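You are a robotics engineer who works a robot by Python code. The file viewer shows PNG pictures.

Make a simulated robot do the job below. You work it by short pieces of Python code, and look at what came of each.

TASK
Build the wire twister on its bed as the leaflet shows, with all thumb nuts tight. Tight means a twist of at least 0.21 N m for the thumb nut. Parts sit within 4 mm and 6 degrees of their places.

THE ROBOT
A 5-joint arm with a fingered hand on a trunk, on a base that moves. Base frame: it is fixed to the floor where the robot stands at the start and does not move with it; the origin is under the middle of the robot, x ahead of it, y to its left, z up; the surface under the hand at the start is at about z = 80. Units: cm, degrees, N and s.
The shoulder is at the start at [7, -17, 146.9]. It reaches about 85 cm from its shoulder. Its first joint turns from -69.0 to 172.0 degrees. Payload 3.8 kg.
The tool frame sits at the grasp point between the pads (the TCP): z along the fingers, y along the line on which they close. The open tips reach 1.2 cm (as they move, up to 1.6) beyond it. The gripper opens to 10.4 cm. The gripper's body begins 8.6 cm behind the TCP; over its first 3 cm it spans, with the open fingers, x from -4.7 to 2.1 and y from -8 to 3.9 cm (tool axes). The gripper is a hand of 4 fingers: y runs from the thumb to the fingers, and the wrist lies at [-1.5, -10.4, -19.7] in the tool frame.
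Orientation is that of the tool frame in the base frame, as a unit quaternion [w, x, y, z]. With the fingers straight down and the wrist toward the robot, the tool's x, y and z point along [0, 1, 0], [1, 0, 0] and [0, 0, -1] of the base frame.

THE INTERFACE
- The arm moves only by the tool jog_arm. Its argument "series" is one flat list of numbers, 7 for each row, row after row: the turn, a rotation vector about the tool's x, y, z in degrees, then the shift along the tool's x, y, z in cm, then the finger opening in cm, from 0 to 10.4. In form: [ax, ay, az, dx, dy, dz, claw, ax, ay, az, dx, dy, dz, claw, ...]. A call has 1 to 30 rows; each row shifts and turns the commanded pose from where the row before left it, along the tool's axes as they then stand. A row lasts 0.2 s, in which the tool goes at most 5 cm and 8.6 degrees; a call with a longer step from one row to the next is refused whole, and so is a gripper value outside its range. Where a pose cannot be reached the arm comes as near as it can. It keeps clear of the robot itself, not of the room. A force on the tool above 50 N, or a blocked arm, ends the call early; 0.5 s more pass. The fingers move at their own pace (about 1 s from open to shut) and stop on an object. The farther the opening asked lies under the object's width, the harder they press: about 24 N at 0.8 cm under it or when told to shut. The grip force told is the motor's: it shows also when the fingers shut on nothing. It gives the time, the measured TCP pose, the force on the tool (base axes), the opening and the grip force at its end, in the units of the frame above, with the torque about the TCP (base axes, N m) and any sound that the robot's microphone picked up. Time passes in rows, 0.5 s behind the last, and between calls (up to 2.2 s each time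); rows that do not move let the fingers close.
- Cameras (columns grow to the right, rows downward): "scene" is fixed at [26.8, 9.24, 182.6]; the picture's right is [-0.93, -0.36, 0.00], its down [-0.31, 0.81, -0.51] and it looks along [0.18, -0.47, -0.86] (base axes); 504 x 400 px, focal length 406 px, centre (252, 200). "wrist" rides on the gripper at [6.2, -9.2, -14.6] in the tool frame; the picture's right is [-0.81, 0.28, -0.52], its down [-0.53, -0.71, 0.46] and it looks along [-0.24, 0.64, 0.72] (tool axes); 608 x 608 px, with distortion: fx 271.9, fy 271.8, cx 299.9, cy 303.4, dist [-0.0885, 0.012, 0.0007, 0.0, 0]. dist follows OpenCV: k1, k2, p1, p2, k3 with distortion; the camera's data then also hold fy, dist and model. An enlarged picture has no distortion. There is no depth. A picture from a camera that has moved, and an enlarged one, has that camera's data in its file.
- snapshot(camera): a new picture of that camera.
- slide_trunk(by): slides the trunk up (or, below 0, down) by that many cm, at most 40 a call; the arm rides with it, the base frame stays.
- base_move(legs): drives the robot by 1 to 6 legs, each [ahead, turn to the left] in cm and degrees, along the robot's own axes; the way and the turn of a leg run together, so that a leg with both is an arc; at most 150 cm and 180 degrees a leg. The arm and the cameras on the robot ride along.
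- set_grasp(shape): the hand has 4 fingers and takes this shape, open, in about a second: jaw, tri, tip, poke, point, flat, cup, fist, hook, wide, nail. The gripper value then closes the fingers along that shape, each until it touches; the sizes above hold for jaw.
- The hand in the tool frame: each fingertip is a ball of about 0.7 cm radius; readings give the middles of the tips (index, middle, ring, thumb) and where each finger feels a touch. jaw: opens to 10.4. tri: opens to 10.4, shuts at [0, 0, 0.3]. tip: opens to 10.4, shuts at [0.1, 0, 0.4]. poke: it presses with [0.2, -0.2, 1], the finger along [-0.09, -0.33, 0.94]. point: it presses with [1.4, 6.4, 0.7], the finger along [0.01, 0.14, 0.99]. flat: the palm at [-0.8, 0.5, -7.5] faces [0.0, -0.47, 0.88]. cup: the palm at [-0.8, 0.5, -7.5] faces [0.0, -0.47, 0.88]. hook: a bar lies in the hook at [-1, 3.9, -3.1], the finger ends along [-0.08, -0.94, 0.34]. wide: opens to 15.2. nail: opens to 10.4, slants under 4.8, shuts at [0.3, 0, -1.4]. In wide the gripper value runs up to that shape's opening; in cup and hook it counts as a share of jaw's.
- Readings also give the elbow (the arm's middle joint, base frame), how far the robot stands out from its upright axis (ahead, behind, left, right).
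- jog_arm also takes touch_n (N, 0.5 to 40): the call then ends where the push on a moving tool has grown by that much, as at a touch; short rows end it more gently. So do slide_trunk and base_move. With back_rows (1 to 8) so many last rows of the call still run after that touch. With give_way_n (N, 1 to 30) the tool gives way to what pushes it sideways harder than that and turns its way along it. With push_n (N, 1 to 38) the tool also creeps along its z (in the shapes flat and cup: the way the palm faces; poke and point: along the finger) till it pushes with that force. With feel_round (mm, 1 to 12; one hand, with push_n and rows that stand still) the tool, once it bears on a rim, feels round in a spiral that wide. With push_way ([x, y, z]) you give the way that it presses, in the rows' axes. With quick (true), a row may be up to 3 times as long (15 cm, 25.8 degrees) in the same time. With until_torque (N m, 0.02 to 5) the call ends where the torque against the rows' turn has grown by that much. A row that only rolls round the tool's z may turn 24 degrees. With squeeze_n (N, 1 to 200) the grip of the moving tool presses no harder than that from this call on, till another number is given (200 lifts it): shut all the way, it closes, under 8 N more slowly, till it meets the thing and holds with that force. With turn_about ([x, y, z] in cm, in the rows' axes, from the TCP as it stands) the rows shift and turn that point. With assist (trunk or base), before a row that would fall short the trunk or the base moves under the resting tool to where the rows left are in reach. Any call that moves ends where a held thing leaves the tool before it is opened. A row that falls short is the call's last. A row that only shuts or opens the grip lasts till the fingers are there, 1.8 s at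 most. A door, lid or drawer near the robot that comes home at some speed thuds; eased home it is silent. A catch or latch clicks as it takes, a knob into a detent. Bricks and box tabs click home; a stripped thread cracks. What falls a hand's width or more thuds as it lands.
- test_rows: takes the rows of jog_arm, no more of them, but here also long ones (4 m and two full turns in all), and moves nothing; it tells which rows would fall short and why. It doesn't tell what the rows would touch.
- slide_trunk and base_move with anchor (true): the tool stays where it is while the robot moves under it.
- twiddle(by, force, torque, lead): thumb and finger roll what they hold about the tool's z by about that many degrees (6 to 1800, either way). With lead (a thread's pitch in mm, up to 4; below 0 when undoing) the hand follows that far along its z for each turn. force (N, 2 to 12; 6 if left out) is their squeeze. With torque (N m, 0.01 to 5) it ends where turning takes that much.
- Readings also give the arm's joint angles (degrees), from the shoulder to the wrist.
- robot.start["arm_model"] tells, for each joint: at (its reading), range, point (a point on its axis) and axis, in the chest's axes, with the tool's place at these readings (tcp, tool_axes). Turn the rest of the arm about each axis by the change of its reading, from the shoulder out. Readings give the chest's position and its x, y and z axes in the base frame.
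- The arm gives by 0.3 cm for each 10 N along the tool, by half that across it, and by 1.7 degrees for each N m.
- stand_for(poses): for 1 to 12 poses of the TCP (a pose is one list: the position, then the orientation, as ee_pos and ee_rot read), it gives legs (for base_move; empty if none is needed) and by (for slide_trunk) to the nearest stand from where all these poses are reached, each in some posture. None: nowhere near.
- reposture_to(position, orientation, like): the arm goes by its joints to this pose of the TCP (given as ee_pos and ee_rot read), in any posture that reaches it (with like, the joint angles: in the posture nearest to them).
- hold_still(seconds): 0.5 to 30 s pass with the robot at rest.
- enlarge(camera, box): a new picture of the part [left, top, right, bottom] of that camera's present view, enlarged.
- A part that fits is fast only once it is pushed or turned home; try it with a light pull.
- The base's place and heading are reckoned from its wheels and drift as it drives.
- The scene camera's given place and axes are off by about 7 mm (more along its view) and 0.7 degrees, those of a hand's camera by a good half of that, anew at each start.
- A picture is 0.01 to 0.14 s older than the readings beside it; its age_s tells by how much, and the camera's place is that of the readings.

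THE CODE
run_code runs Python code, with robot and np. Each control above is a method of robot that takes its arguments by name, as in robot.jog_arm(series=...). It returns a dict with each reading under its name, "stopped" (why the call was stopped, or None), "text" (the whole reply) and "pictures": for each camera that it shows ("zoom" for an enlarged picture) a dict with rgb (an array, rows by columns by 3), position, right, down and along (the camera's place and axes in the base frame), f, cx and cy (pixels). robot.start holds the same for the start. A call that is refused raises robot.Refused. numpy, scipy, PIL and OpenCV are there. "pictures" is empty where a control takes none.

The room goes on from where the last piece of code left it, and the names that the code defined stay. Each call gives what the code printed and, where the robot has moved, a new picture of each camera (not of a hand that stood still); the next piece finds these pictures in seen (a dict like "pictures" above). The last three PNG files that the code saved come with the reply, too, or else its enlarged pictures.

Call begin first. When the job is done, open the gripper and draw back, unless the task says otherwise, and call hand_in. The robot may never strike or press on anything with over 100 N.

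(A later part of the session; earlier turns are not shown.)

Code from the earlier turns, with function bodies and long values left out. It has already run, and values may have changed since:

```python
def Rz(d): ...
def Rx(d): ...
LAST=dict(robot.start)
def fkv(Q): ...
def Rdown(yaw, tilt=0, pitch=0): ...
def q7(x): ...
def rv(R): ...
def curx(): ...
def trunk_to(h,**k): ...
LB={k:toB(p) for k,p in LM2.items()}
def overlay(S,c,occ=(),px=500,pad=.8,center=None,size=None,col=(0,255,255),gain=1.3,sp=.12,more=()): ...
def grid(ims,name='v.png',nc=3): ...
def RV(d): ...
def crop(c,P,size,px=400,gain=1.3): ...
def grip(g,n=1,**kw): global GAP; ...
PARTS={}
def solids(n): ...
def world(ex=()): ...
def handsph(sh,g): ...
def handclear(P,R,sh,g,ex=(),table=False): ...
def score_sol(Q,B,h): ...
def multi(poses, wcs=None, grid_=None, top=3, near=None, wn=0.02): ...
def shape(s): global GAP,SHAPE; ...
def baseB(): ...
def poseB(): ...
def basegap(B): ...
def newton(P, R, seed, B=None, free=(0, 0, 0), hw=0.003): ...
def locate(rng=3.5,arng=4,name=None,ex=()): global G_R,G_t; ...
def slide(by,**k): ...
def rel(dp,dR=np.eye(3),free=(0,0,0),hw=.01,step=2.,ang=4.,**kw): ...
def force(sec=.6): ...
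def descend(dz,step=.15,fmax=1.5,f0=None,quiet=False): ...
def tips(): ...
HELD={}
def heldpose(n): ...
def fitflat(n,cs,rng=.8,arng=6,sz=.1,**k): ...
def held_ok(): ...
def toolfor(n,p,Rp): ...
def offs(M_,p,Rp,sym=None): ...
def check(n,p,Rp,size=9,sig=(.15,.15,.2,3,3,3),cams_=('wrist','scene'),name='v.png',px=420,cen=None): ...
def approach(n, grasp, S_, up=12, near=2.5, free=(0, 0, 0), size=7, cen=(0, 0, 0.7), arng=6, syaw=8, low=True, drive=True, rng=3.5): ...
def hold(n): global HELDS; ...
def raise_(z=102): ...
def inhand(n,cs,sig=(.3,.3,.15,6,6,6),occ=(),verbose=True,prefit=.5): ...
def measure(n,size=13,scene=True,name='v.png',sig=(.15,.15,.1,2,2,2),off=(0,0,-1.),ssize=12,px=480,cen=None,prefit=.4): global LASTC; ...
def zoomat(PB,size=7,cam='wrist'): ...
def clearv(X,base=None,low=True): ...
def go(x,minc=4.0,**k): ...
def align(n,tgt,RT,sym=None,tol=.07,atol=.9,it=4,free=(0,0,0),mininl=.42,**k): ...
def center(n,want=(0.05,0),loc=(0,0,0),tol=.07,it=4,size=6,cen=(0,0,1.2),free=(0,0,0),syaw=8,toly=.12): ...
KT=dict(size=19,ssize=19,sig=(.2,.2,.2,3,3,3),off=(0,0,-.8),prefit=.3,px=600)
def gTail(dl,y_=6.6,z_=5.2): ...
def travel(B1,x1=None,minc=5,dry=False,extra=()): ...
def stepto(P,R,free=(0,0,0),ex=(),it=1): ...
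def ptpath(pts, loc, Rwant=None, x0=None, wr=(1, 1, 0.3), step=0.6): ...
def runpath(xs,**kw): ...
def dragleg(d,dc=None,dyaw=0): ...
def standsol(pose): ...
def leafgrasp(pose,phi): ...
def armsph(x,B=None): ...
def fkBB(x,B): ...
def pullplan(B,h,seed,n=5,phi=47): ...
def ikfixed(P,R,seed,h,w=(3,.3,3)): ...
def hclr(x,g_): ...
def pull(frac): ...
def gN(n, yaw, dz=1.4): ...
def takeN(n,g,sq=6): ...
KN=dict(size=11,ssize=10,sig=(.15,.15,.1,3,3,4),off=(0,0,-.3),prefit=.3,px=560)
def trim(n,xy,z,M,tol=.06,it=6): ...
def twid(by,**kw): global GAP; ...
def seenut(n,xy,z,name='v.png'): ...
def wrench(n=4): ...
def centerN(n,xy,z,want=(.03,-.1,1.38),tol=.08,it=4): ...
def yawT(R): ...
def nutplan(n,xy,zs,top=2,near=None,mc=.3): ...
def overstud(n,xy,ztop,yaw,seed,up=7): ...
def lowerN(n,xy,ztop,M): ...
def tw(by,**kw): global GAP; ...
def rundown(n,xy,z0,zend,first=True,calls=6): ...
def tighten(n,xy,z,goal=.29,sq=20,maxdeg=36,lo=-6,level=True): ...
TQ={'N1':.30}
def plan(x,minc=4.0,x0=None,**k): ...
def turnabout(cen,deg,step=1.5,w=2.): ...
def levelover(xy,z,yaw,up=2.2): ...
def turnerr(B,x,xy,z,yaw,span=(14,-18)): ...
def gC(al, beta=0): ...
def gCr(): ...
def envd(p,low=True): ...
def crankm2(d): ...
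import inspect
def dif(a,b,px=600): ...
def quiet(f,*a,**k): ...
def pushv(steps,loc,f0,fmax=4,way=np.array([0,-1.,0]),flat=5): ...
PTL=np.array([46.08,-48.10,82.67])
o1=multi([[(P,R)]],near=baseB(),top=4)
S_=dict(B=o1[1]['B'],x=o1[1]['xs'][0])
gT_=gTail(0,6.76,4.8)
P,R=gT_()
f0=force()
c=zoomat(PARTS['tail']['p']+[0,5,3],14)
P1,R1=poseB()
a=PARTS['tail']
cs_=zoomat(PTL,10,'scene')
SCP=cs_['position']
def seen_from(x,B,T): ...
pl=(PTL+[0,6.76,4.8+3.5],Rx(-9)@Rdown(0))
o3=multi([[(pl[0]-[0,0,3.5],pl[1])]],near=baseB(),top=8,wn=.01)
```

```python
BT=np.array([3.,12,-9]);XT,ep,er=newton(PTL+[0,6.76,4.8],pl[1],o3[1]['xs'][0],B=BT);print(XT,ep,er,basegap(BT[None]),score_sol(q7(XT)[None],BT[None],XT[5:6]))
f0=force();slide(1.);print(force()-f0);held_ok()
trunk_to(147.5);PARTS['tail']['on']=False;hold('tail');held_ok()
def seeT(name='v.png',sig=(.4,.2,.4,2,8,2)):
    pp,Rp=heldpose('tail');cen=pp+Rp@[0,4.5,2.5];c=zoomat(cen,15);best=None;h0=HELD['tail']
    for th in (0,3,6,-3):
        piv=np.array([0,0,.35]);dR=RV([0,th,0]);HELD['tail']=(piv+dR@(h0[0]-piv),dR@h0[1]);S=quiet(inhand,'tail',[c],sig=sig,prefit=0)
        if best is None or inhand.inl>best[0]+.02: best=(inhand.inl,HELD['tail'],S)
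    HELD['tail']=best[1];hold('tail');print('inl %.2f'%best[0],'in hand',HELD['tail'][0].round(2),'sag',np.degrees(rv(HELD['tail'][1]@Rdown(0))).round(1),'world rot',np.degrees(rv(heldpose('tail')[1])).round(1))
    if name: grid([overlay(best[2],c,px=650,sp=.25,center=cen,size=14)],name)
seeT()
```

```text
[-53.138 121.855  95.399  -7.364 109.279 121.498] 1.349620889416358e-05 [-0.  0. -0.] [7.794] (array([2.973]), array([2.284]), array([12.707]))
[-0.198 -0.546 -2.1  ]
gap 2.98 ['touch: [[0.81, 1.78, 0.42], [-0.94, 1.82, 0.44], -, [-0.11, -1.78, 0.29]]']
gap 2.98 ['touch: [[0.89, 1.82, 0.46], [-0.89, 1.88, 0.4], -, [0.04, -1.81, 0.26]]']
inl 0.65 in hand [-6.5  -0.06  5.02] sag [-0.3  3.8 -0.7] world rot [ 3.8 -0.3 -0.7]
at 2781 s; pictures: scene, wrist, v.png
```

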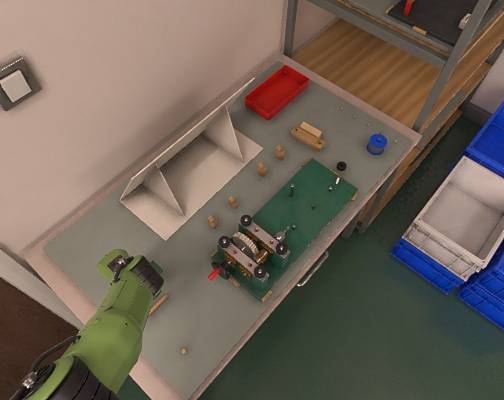

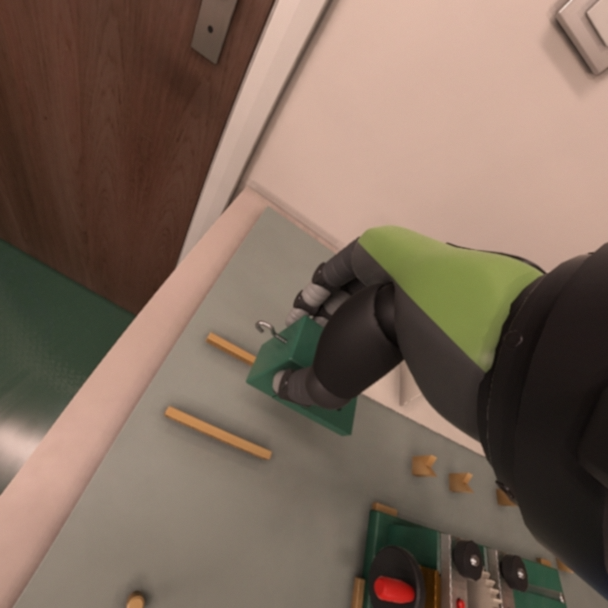

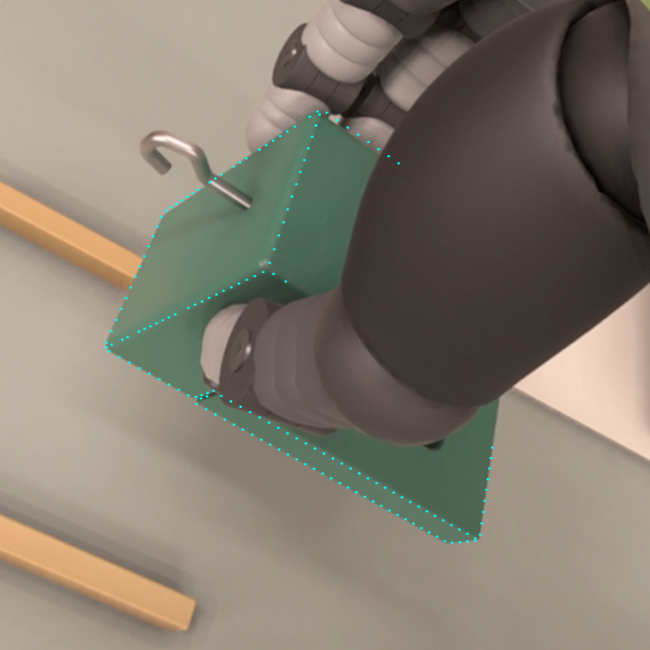

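```python
raise_(104);print(clearv(curx()))
BT=np.array([1.5,12,-8]);XT,ep,er=newton(PTL+[0,6.76,4.8],pl[1],XT,B=BT);print(XT,ep,er)
travel(BT,np.r_[XT[:5],147]);held_ok()
seeT();print(curx(),poseB()[0],clearv(curx()))
```

```text
raised to [ 62.8  13.6 103.8]
[8.451]
[-53.601 122.825  93.489  -6.205 111.054 121.15 ] 3.9424318778341666e-06 [ 0. -0.  0.]
legs [[0.0, 41.0], [-57.0, 0.0], [0.0, -87.0]] carry 2 clear 15.1 gap 5.5
upright path: tilt 12 clear 5.8
base [ 0.7 11.1 -8.5]
gap 2.91 ['touch: [[0.92, 1.78, 0.37], [-0.85, 1.81, 0.42], -, [-0.01, -1.83, 0.21]]']
inl 0.79 in hand [-6.28 -0.05  5.68] sag [-0.6  6.5  0.3] world rot [ 6.5  1.6 38.6]
[-27.2  139.8  134.    -0.8  107.5  147.04] [ 38.913 -13.65  126.85 ] [15.026]
at 2801 s; pictures: scene, wrist, v.png
```

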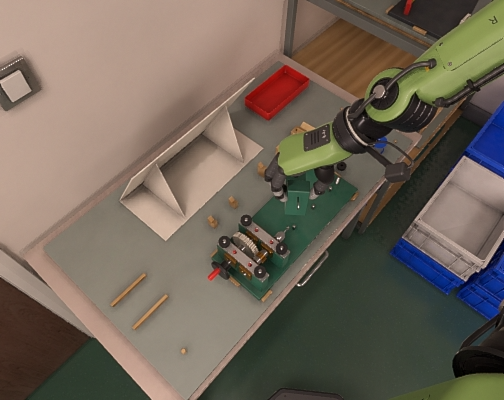

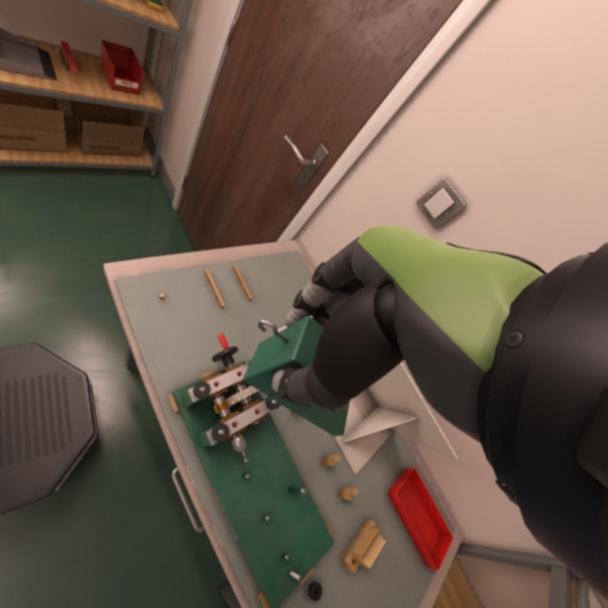

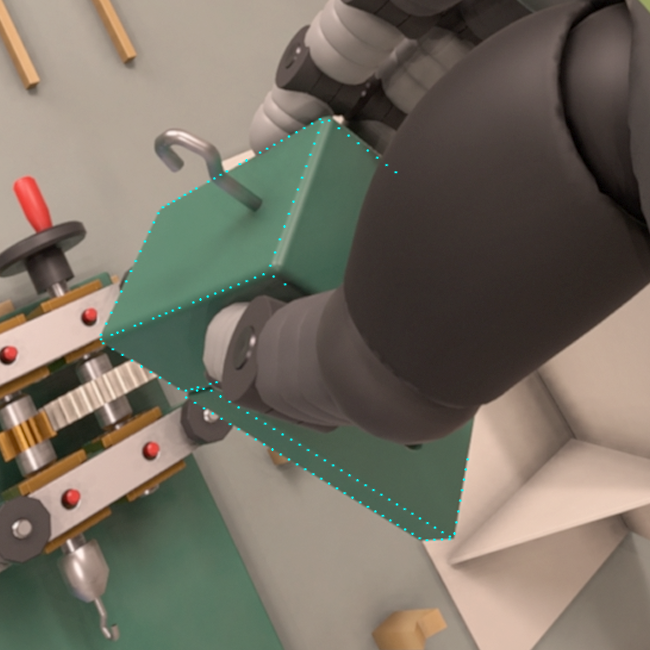

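```python
c=locate(rng=6)
Pq,Rq=toolfor('tail',PTL,np.eye(3));XT,ep,er=newton(Pq,Rq,XT);print(XT,ep,er,handclear(Pq,Rq,'tri',5.2,['tail']))
y=XT.copy();y[5]+=17;print(clearv(y))
r=go(y);held_ok()
c=locate(rng=3);seeT(name=None)
im=overlay(world(),c,center=c['position']+c['along']*25,size=50,px=500,sp=.6)
pp,Rp=heldpose('tail');Pq,Rq=toolfor('tail',PTL+[0,0,7],np.eye(3));stepto(Pq,Rq,ex=['tail'])
KTL=dict(size=17,cen=PTL+[0,3,4],ssize=16,sig=(.2,.15,.2,1.5,2.5,1.5),px=650,prefit=0)
M_=measure('tail',**KTL);offs(M_,PTL,np.eye(3));held_ok()
```

```text
locate d [-0.299 -0.499  0.03  -0.06  -0.003  0.68 ] score 0.59/0.42 inl 0.20 n 1772 base [ 1.383 12.174 -9.09 ]
[-52.79  124.822  91.6    -1.105 113.415 119.962] 1.409430480646023e-05 [ 0. -0.  0.] [('bed', 3.71), ('leaf', 20.7), ('tray', 27.53)]
[8.215]
upright path: tilt 7 clear 15.0
gap 2.86 ['touch: [[0.89, 1.77, 0.33], [-0.88, 1.84, 0.37], -, [0.02, -1.79, 0.33]]']
locate d [ 0.145  0.238 -0.03  -0.018  0.024 -0.016] score 0.62/0.37 inl 0.30 n 1288 base [ 1.31  11.978 -9.054]
inl 0.62 in hand [-6.18 -0.    5.71] sag [ 0.3  8.6 -0.8] world rot [1.9 0.7 1.2]
arm clear 19.5 [('leaf', 24.71), ('tray', 30.43)] moveB x [-53.2 125.6  94.   -6.3 113.9 127.1] err [-0.108 -0.103 -0.08 ] [-0.083  0.024  0.068] F [0.7, 0.1, -1.4]
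cam [ 0.08  0.06  0.09 -0.13  0.01  0.  ] inl 0.54 | inhand [-6.18  0.01  5.83] d [-0.    0.01  0.12  0.49 -0.44  0.21] inl 0.54 n 544
   part at [ 46.111 -48.073  89.531] need dp [-0.031 -0.027 -6.861] drot [ 0.215 -0.423  0.351]
gap 2.86 ['touch: [[0.89, 1.69, 0.42], [-0.91, 1.84, 0.43], -, [0.01, -1.87, 0.2]]']
at 2810 s; pictures: scene, wrist, v.png
```

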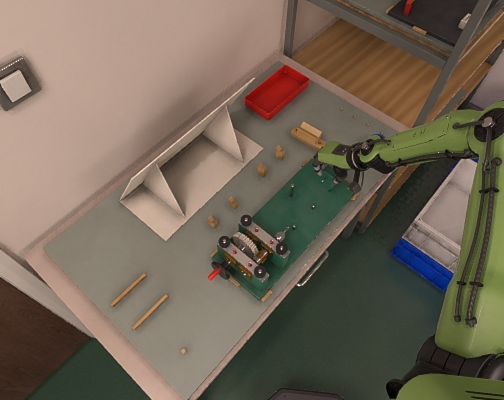

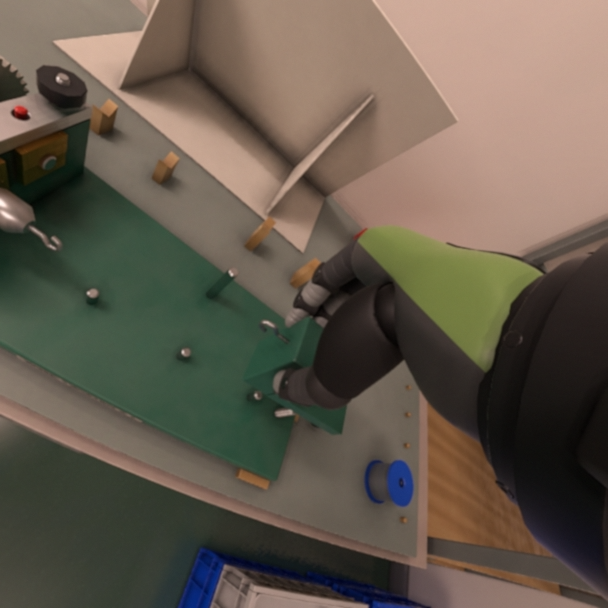

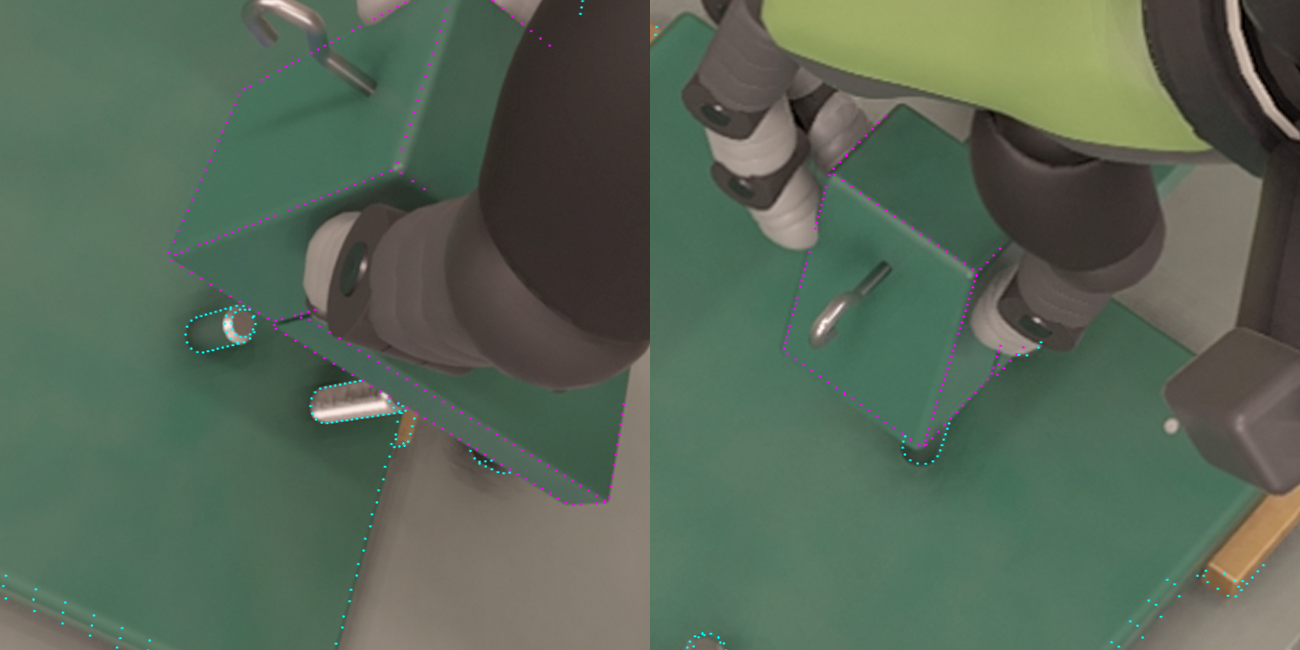

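```python
slide(-(M_[0][2]-86.2))
KTL['cen']=PTL+[0,3,3]
M_=align('tail',np.r_[PTL[:2],86.2],np.eye(3),tol=.06,atol=.9,it=3,**KTL);held_ok()
F0T=force(.6)
d,f=descend(1.2,step=.3,fmax=1.2,f0=F0T)
M_=measure('tail',**KTL);offs(M_,PTL,np.eye(3));held_ok()
```

```text
cam [ 0.1  -0.17  0.06 -0.11  0.01  0.07] inl 0.53 | inhand [-6.13 -0.03  5.79] d [ 0.05 -0.04 -0.03  0.18  0.94 -0.16] inl 0.61 n 528
   part at [ 46.077 -47.833  86.265] need dp [ 0.003 -0.267 -0.065] drot [-0.429 -0.815  0.295]
cam [ 0.08 -0.09  0.1  -0.1   0.01  0.06] inl 0.52 | inhand [-6.24  0.01  5.92] d [-0.11  0.04  0.13  0.09 -0.53  0.17] inl 0.52 n 524
   part at [ 46.151 -48.346  85.945] need dp [-0.071  0.246  0.255] drot [ 0.323  0.197 -0.021]
cam [ 0.03 -0.17  0.09 -0.1  -0.    0.11] inl 0.54 | inhand [-6.19  0.02  5.96] d [ 0.05  0.01  0.05 -0.13  0.59 -0.18] inl 0.59 n 527
   part at [ 46.065 -48.007  86.157] need dp [ 0.015 -0.093  0.043] drot [-0.261  0.291 -0.192]
gap 2.86 ['touch: [[0.83, 1.77, 0.42], [-0.92, 1.83, 0.47], -, [-0.05, -1.8, 0.32]]']
90.81:(-0.2 0.1 -0.3) 90.43:(-0.3 -0.6 0.1) 90.29:(-0.3 0.1 -0.2) 90.09:(-0.2 0.2 -0.3)
cam [ 0.03 -0.11  0.08 -0.11  0.    0.02] inl 0.58 | inhand [-6.1  -0.01  5.98] d [ 0.09 -0.03  0.01 -0.26  0.41  0.43] inl 0.66 n 526
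   part at [ 46.045 -47.953  85.055] need dp [ 0.035 -0.147 -2.385] drot [-0.644  0.475  0.213]
gap 2.88 ['touch: [[0.94, 1.78, 0.43], [-0.86, 1.83, 0.45], -, [0.07, -1.78, 0.37]]']
at 2820 s; pictures: scene, wrist, v.png
```

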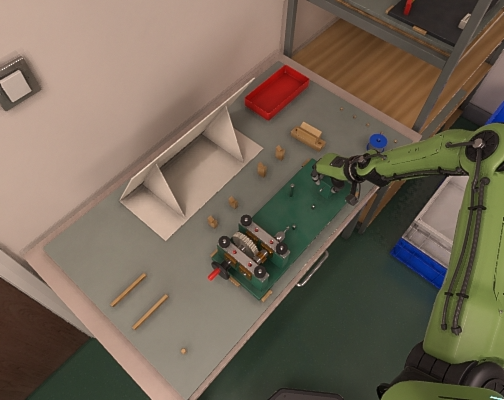

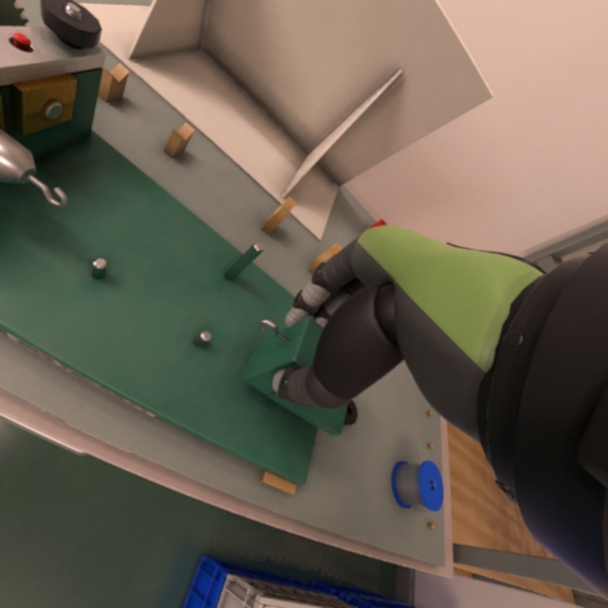

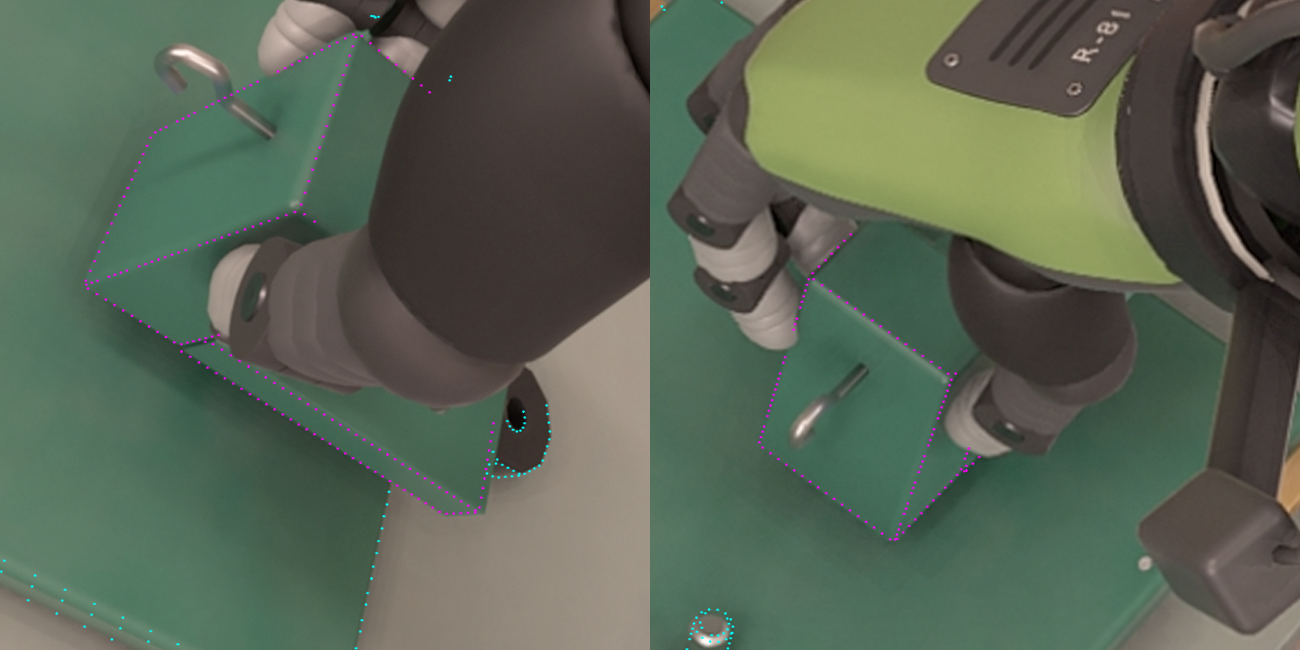

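```python
d,f=descend(2.0,step=.3,fmax=1.5,f0=F0T)
M_=measure('tail',**KTL);offs(M_,PTL,np.eye(3));held_ok()
```

```text
89.56:(0.2 -0.0 -0.0) 89.30:(0.0 0.2 -0.2) 89.08:(0.2 -0.0 -0.1) 88.75:(-0.1 -0.7 0.0) 88.51:(-0.3 -0.2 -0.4) 88.18:(-0.1 -0.7 -0.5) 87.97:(0.2 -0.3 0.0)
cam [ 0.01 -0.05  0.11 -0.03 -0.02  0.04] inl 0.61 | inhand [-6.02  0.    6.1 ] d [0.08 0.02 0.12 0.25 0.3  0.06] inl 0.62 n 530
   part at [ 46.035 -47.985  82.79 ] need dp [ 0.045 -0.115 -0.12 ] drot [-0.847  0.056  0.345]
gap 2.64 ['touch: [[0.96, 1.83, 0.36], [-0.85, 1.75, 0.41], -, [0.07, -1.87, 0.36]]']
at 2828 s; pictures: scene, wrist, v.png
```

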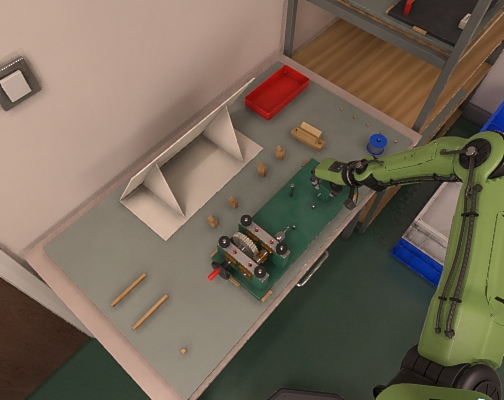

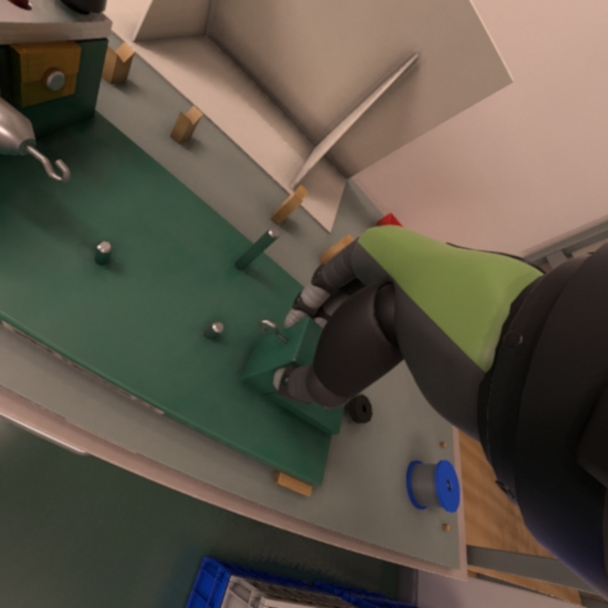

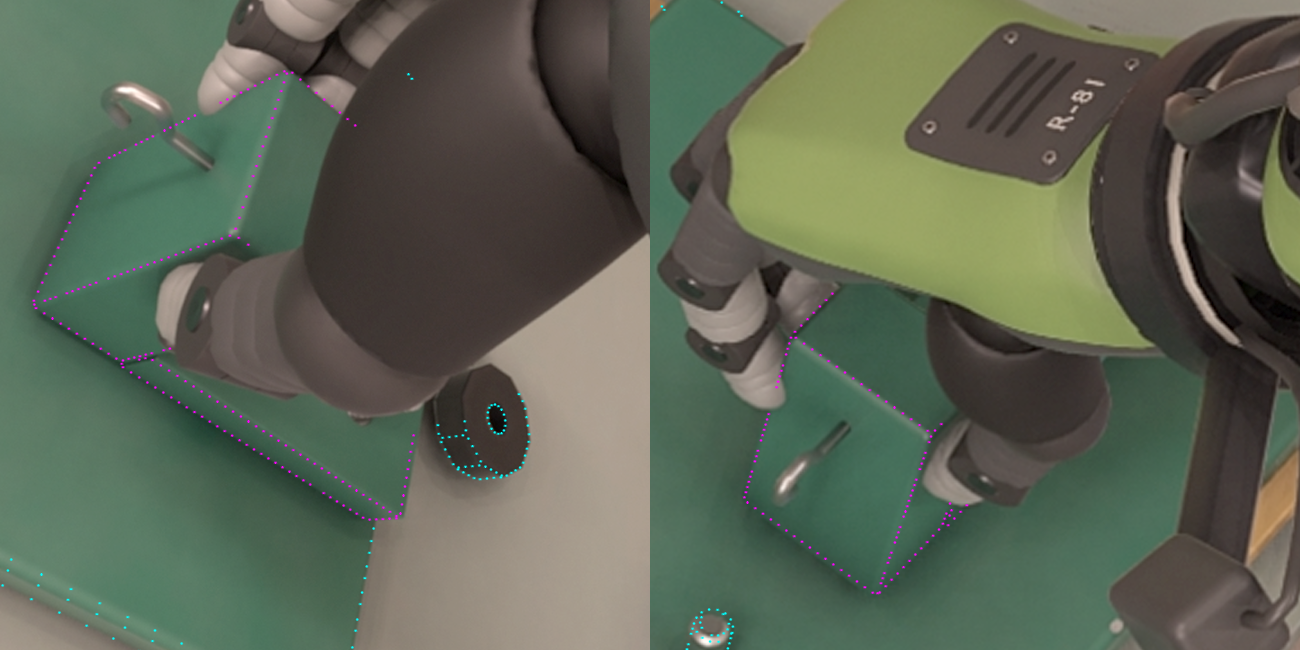

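```python
d,f=descend(.7,step=.12,fmax=4.,f0=F0T)
print([l for l in LAST['text'].split('\n') if l.startswith(('heard','sound'))])
grip(0,n=2,squeeze_n=3);grip(5.0,n=4);print(force()-F0T,tips())
hold(None);PARTS['tail'].update(p=PTL.copy(),R=np.eye(3),on=True)
slide(6)
y,ims=check('tail',PTL,np.eye(3),size=14,cen=PTL+[0,3,2.5],px=650)
```

```text
87.78:(0.1 -0.0 0.2) 87.74:(-0.3 -0.0 2.3) 87.72:(0.5 0.4 4.5)
[]
[-0.202 -0.005  2.64 ] ['fingertips: [[0.9, 3.22, 0.38], [-0.81, 3.16, 0.48], [-2.48, -0.69, -5.67], [0.0, -3.25, 0.28]]']
tail off its place by [-0.06  0.21  0.08  0.76  0.03  0.19] inl 0.50 n 885
at 2837 s; pictures: scene, wrist, v.png
```

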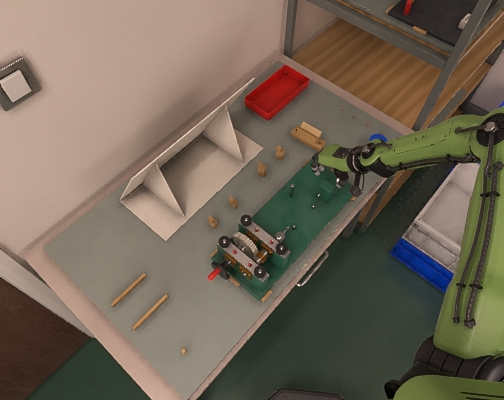

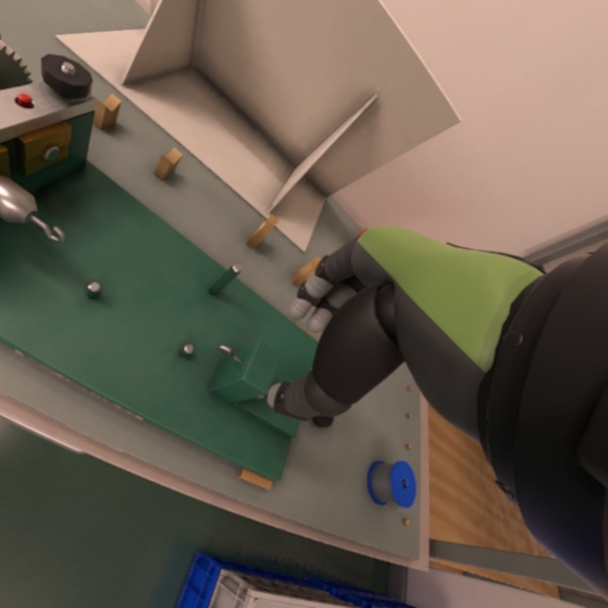

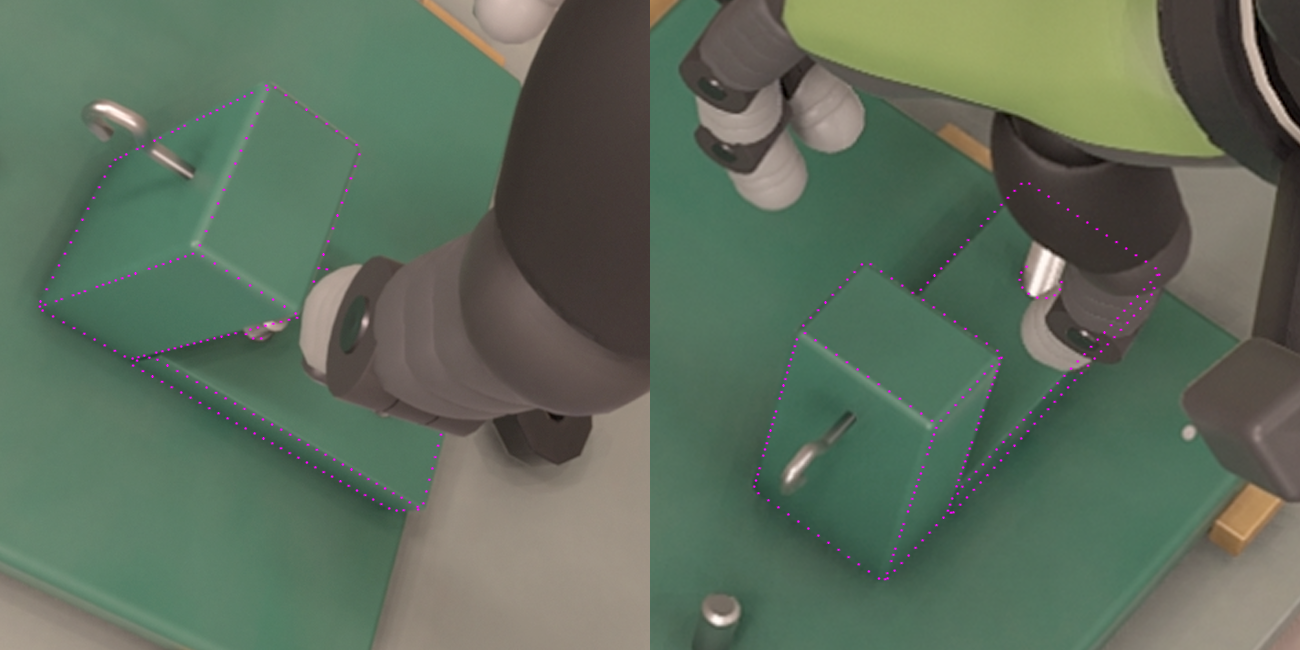

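```python
trunk_to(147)
c1=zoomat(PTL+[0,2,1.5],8,'scene');c2=zoomat(PTL+[0,2,1.5],10)
grid([crop(c1,PTL+[0,2,1.5],9,600),crop(c2,PTL+[0,2,1.5],10,600)])
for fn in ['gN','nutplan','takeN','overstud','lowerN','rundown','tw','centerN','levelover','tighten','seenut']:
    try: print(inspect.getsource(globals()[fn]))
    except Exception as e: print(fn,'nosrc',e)
print(KN,KT,TQ,PARTS['N2'])
```

```text
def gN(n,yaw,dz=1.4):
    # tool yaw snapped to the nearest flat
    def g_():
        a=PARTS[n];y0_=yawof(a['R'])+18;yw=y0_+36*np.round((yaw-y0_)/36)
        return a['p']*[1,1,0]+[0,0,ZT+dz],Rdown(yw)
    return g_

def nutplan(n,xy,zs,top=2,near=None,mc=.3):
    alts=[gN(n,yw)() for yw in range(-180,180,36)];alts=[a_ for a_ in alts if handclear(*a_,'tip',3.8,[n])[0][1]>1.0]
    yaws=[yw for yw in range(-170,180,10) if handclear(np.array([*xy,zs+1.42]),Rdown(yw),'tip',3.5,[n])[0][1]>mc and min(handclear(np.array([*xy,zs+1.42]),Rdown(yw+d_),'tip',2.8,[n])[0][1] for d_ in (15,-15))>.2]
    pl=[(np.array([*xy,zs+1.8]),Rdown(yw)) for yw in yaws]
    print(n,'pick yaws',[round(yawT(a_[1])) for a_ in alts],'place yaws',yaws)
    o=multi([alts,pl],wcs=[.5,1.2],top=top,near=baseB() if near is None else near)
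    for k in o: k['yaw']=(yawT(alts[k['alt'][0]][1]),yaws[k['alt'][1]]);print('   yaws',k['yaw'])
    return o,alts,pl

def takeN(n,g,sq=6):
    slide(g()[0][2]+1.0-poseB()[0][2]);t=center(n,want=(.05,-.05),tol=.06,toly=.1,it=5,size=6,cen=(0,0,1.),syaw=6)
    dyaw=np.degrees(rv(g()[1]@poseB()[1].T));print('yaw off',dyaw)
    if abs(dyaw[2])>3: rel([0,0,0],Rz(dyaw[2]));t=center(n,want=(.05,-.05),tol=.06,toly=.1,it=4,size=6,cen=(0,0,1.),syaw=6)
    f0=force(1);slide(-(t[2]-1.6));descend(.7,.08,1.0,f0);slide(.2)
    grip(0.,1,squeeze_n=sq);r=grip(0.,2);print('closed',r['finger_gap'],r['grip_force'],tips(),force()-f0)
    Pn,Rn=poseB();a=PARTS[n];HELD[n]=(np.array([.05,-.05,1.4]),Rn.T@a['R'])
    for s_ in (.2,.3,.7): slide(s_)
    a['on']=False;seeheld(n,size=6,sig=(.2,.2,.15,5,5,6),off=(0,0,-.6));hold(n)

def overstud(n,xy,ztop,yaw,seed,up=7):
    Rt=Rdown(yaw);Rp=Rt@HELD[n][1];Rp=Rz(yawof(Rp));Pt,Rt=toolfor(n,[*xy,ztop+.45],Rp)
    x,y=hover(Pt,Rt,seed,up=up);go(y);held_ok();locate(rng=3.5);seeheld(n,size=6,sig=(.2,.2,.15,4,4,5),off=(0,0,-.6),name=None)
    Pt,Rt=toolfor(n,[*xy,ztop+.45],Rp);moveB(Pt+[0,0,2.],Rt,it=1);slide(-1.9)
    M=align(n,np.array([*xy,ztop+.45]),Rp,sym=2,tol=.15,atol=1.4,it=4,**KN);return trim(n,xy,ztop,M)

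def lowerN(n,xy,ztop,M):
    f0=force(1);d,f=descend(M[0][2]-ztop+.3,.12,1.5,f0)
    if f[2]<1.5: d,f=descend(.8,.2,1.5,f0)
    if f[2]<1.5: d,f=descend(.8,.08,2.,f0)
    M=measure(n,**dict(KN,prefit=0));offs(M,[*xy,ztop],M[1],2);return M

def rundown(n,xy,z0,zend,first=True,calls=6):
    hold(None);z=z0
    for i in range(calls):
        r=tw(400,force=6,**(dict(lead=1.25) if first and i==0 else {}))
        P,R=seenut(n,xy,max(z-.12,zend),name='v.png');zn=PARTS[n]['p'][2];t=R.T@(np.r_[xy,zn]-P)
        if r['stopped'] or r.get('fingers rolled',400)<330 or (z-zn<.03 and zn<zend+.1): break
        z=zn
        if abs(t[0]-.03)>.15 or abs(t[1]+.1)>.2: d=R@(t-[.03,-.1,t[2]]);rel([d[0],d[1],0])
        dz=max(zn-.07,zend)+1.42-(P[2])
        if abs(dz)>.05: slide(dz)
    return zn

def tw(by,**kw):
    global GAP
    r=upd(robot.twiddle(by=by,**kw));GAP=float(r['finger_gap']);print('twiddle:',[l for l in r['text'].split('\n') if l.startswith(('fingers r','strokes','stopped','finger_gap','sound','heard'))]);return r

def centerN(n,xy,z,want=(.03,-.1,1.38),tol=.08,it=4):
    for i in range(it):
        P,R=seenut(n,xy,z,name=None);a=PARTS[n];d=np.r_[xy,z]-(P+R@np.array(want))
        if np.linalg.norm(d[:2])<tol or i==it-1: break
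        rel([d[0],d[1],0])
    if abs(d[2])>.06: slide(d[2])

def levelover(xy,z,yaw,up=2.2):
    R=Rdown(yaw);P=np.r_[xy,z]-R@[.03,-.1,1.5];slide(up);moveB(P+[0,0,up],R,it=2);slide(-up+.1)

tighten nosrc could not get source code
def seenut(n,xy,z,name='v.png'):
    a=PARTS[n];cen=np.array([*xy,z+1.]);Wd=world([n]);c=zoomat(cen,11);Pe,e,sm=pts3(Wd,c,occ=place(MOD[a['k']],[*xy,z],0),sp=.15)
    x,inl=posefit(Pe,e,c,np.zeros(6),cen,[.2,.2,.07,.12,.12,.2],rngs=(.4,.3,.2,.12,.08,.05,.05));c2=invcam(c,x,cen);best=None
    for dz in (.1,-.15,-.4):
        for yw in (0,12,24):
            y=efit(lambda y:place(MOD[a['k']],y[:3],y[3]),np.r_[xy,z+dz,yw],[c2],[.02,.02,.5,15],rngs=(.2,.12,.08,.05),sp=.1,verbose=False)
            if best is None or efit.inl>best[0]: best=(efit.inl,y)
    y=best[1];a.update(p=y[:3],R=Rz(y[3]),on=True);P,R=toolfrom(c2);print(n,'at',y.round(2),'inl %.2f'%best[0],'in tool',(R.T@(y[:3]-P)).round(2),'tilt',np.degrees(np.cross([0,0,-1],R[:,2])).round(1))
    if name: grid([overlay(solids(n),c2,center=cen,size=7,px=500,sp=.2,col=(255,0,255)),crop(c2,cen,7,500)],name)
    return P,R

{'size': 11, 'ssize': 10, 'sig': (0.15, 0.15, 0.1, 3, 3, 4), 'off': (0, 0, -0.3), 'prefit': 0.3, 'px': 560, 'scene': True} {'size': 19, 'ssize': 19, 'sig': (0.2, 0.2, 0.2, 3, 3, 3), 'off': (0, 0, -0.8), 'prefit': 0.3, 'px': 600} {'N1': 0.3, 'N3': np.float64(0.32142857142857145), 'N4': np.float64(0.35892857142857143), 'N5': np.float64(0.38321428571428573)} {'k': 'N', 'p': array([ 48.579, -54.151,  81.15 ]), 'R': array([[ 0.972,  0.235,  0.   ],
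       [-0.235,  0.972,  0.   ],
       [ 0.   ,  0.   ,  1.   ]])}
at 2840 s; pictures: scene, wrist, v.png
```

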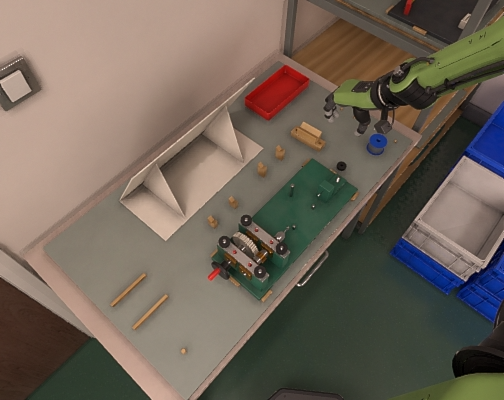

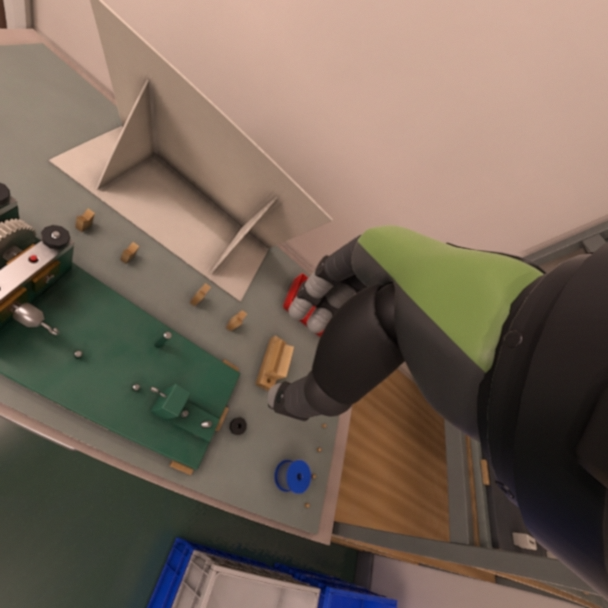

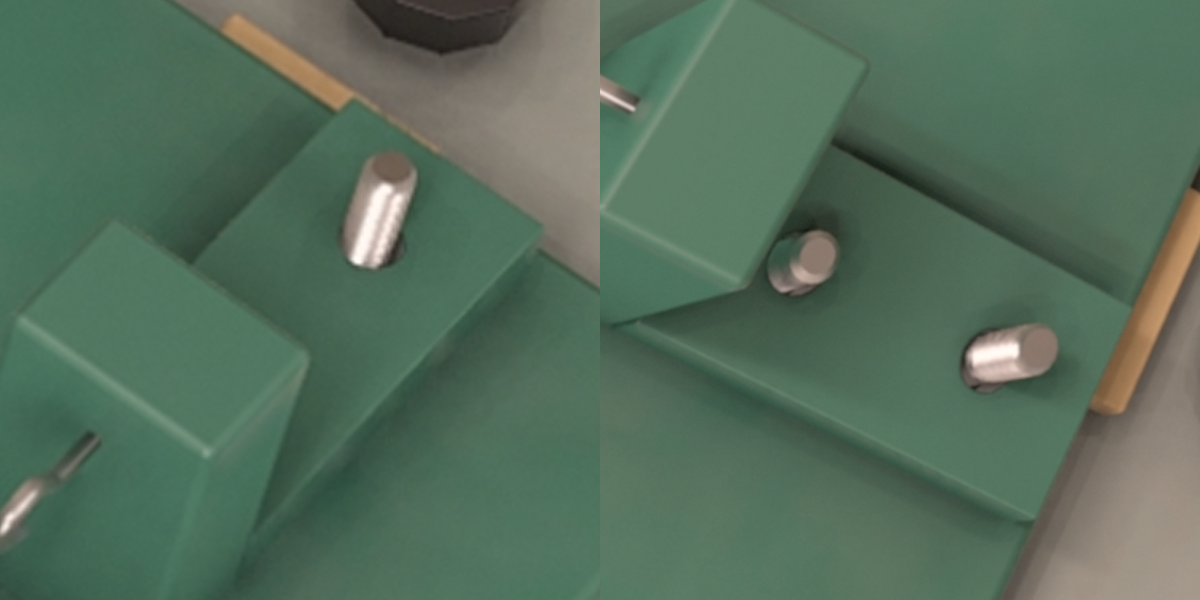

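```python
PARTS['tail']['p']=PTL+[-.06,.1,0]
XY5=(46.08,-48.10)
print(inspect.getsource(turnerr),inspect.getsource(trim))
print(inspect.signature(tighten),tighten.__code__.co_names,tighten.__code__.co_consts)
o,alts,pl=nutplan('N2',XY5,83.8,top=4)
```

```text
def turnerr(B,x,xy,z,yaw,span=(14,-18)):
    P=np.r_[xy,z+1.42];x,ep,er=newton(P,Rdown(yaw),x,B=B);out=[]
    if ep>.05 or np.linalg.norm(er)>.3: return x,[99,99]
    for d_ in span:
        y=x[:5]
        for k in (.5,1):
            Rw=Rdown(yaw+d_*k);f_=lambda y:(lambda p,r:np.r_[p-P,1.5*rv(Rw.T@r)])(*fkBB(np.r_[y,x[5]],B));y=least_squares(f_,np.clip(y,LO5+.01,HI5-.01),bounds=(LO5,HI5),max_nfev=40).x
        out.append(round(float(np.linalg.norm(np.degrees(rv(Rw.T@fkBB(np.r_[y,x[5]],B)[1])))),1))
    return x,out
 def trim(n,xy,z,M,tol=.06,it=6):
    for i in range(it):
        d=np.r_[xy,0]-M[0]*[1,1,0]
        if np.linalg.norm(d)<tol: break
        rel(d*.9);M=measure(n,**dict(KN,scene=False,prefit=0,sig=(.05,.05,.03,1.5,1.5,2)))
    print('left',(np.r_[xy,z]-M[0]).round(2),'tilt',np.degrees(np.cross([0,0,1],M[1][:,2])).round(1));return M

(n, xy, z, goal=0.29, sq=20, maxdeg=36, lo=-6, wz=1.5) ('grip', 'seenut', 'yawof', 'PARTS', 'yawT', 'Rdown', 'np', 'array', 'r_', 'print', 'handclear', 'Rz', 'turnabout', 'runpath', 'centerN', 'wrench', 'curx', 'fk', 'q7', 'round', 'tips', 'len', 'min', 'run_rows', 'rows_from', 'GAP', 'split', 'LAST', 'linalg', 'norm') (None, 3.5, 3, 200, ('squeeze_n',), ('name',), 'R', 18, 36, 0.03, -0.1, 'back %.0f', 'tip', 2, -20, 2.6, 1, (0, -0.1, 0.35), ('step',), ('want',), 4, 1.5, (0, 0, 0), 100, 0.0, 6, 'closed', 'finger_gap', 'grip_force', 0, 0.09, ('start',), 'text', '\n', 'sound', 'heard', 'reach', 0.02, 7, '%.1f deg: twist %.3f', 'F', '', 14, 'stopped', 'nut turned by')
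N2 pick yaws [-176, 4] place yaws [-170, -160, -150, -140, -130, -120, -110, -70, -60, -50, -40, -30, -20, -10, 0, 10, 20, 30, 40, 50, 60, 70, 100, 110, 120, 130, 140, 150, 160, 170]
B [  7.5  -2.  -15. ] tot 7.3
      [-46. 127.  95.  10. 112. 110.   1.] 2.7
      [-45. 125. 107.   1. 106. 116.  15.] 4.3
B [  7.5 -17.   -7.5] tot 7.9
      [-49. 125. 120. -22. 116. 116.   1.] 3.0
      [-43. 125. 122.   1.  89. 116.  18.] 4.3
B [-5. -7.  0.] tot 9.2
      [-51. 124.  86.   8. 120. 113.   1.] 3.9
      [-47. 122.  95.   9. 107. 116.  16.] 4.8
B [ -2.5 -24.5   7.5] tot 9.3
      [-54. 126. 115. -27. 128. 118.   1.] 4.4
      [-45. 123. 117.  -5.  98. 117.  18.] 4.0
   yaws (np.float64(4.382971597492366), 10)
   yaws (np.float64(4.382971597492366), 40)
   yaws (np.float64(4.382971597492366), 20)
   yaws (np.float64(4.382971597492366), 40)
at 2840 s; pictures: none, as the robot has not moved
```

```python
gg=gN('N2',4)
for B in [(7,-17,-7.5),(7,-21,0),(5,-24,3),(3,-28,10),(4,-20,-3),(2,-22,0),(0,-24,5),(7,-12,-12)]:
    B=np.array(B,float);xp,ep,er=newton(*gg(),o[1]['xs'][0],B=B);cond,rest,cl=score_sol(q7(xp)[None],B[None],xp[5:6])
    print(B,'gap %.1f'%basegap(B[None])[0],'pick',xp.round(0),round(ep,2),'cond %.1f cl %.1f'%(cond[0],cl[0]),'shelf',clearv(np.r_[xp[:5],xp[5]+16],base=B).round(1))
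    for yw in (20,30,40,50):
        x,e=turnerr(B,o[1]['xs'][1],XY5,83.8,yw);cond,rest,cl=score_sol(q7(x)[None],B[None],x[5:6]);print('     ',yw,x.round(0),e,'cond %.1f cl %.1f'%(cond[0],cl[0]))
for yw in range(0,80,10): print(yw,handclear(np.array([*XY5,83.8+1.42]),Rdown(yw),'tip',3.5,['N2']))
```

```text
[  7.  -17.   -7.5] gap 9.0 pick [-48. 126. 120. -21. 117. 115.] 0.0 cond 3.1 cl 7.6 shelf [7.6]
      20 [-44. 127. 128. -18. 106. 116.] [3.3, 1.5] cond 3.5 cl 10.3
      30 [-43. 126. 125.  -8.  97. 115.] [5.3, 1.8] cond 3.5 cl 10.2
      40 [-42. 126. 121.   2.  90. 115.] [6.0, 8.9] cond 3.7 cl 10.1
      50 [-41. 128. 118.  12.  84. 114.] [5.8, 9.1] cond 4.2 cl 10.1
[  7. -21.   0.] gap 9.0 pick [-52. 115. 124. -31. 112. 119.] 0.0 cond 3.1 cl 7.6 shelf [7.5]
      20 [-49. 117. 133. -29. 101. 119.] [4.4, 1.5] cond 3.5 cl 10.3
      30 [-48. 115. 129. -19.  92. 120.] [1.3, 3.0] cond 3.2 cl 10.2
      40 [-48. 116. 125. -10.  84. 120.] [3.2, 2.5] cond 2.9 cl 10.1
      50 [-48. 118. 122.  -0.  78. 120.] [4.6, 1.0] cond 3.0 cl 10.1
[  5. -24.   3.] gap 11.0 pick [-53. 119. 126. -35. 118. 118.] 0.0 cond 3.2 cl 7.6 shelf [7.5]
      20 [-48. 122. 135. -33. 108. 118.] [3.4, 0.4] cond 3.6 cl 10.3
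      30 [-47. 119. 131. -23.  98. 118.] [2.1, 1.7] cond 3.4 cl 10.1
      40 [-47. 118. 127. -13.  90. 119.] [2.8, 2.1] cond 3.1 cl 10.0
      50 [-47. 120. 124.  -3.  83. 118.] [4.8, 0.1] cond 3.1 cl 10.1
[  3. -28.  10.] gap 13.0 pick [-55. 117. 127. -41. 121. 120.] 0.0 cond 3.4 cl 7.5 shelf [7.5]
      20 [-50. 120. 136. -39. 112. 119.] [3.8, 1.1] cond 3.7 cl 8.3
      30 [-49. 116. 132. -29. 100. 120.] [4.5, 1.7] cond 3.4 cl 7.4
      40 [-49. 115. 129. -19.  91. 120.] [1.4, 3.2] cond 3.1 cl 7.2
      50 [-49. 115. 125. -10.  84. 120.] [3.2, 2.7] cond 2.9 cl 7.3
[  4. -20.  -3.] gap 12.0 pick [-50. 128. 120. -24. 122. 116.] 0.0 cond 3.2 cl 7.6 shelf [7.6]
      20 [-44. 129. 129. -21. 112. 115.] [3.2, 2.6] cond 3.5 cl 10.3
      30 [-43. 127. 126. -11. 102. 115.] [4.9, 2.1] cond 3.5 cl 10.2
      40 [-41. 127. 122.  -1.  94. 114.] [6.0, 4.3] cond 3.7 cl 10.1
      50 [-40. 128. 119.   9.  88. 113.] [6.1, 9.3] cond 4.1 cl 10.1
[  2. -22.   0.] gap 14.0 pick [-51. 129. 120. -26. 125. 116.] 0.0 cond 3.2 cl 7.6 shelf [7.5]
      20 [-44. 131. 128. -23. 115. 115.] [3.3, 3.4] cond 3.5 cl 10.3
      30 [-43. 128. 125. -13. 106. 115.] [4.7, 2.6] cond 3.5 cl 10.2
      40 [-41. 127. 122.  -3.  97. 114.] [5.9, 4.1] cond 3.7 cl 10.1
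      50 [-40. 128. 119.   7.  90. 113.] [6.2, 9.4] cond 4.1 cl 10.1
[  0. -24.   5.] gap 16.0 pick [-53. 126. 118. -29. 126. 118.] 0.0 cond 3.1 cl 7.6 shelf [7.5]
      20 [-47. 127. 127. -26. 116. 117.] [2.2, 3.2] cond 3.4 cl 10.3
      30 [-45. 124. 124. -16. 105. 117.] [3.4, 1.9] cond 3.3 cl 10.2
      40 [-44. 123. 121.  -6.  97. 116.] [4.8, 2.3] cond 3.3 cl 10.1
      50 [-43. 124. 117.   4.  90. 116.] [5.4, 7.8] cond 3.5 cl 10.1
[  7. -12. -12.] gap 9.0 pick [-46. 129. 112. -10. 117. 113.] 0.0 cond 3.3 cl 7.6 shelf [7.6]
      20 [-42. 129. 121.  -7. 105. 114.] [5.5, 4.2] cond 3.6 cl 10.3
      30 [-40. 129. 117.   4.  97. 113.] [6.1, 7.5] cond 3.9 cl 10.2
      40 [-39. 130. 114.  14.  91. 111.] [6.1, 9.3] cond 4.6 cl 10.1
      50 [-37. 131. 110.  25.  85. 109.] [5.6, 8.9] cond 5.9 cl 10.1
0 [('tail', 0.58), ('bed', 1.35), ('stat', 3.29)]
10 [('tail', 0.56), ('bed', 1.35), ('stat', 3.57)]
20 [('tail', 0.51), ('bed', 1.33), ('stat', 3.77)]
30 [('tail', 0.45), ('bed', 1.33), ('stat', 3.52)]
40 [('tail', 0.41), ('bed', 1.35), ('stat', 3.27)]
50 [('tail', 0.41), ('bed', 1.25), ('stat', 3.03)]
60 [('tail', 0.43), ('bed', 0.85), ('stat', 2.81)]
70 [('tail', 0.43), ('bed', 0.53), ('stat', 2.62)]
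at 2840 s; pictures: none, as the robot has not moved
```

```python
BN=np.array([5.,-24,4]);xp,ep,er=newton(*gg(),[-53,119,126,-35,118,118],B=BN);XS5,e=turnerr(BN,[-47,119,129,-18,94,118],XY5,83.8,36);print(xp,XS5,e)
shape('tip');grip(3.8)
travel(BN,np.r_[xp[:5],147]);c=locate(rng=6)
approach('N2',gg,dict(B=BN,x=xp),up=16,near=2.5,size=7,drive=False,arng=12)
print(baseB())
```

```text
[-52.876 116.859 125.463 -35.197 116.554 119.066] [-47.915 116.115 128.303 -17.488  91.155 119.478] [0.2, 2.8]
legs [[0.0, -75.0], [36.0, 0.0], [0.0, 88.0]] carry 1 clear 8.1 gap 9.5
base [  5.2 -24.7   3.5]
locate d [ 0.637 -0.304  0.013  0.019  0.026 -0.004] score 0.66/0.38 inl 0.32 n 1115 base [  4.604 -24.416   3.413]
ik [-52.7 120.3 125.8 -35.2 119.5 118.3] err 0.0 [0. 0. 0.]
locate d [-0.11  -0.033  0.019  0.038  0.001 -0.016] score 0.67/0.39 inl 0.36 n 1011 base [  4.76  -24.418   3.434]
N2 [ 48.715 -54.289  81.168 -15.476] inl 0.83 n 149
hand clearance [('stat', 2.16), ('bed', 2.9), ('tail', 3.6)]
ik [-53.3 121.  126.  -36.7 121.7 118.5] [ 0. -0.  0.] (7.9, 'bench')
moveB x [-53.2 120.8 125.9 -36.5 121.4 120.8] err [0.018 0.103 0.2  ] [-0.034  0.159 -0.161] F [0.2, -0.9, 0.3]
N2 [ 48.612 -54.226  81.195 -17.254] inl 0.71 n 112
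[  4.724 -24.41    3.434]
at 2863 s; pictures: scene, wrist, v.png
```

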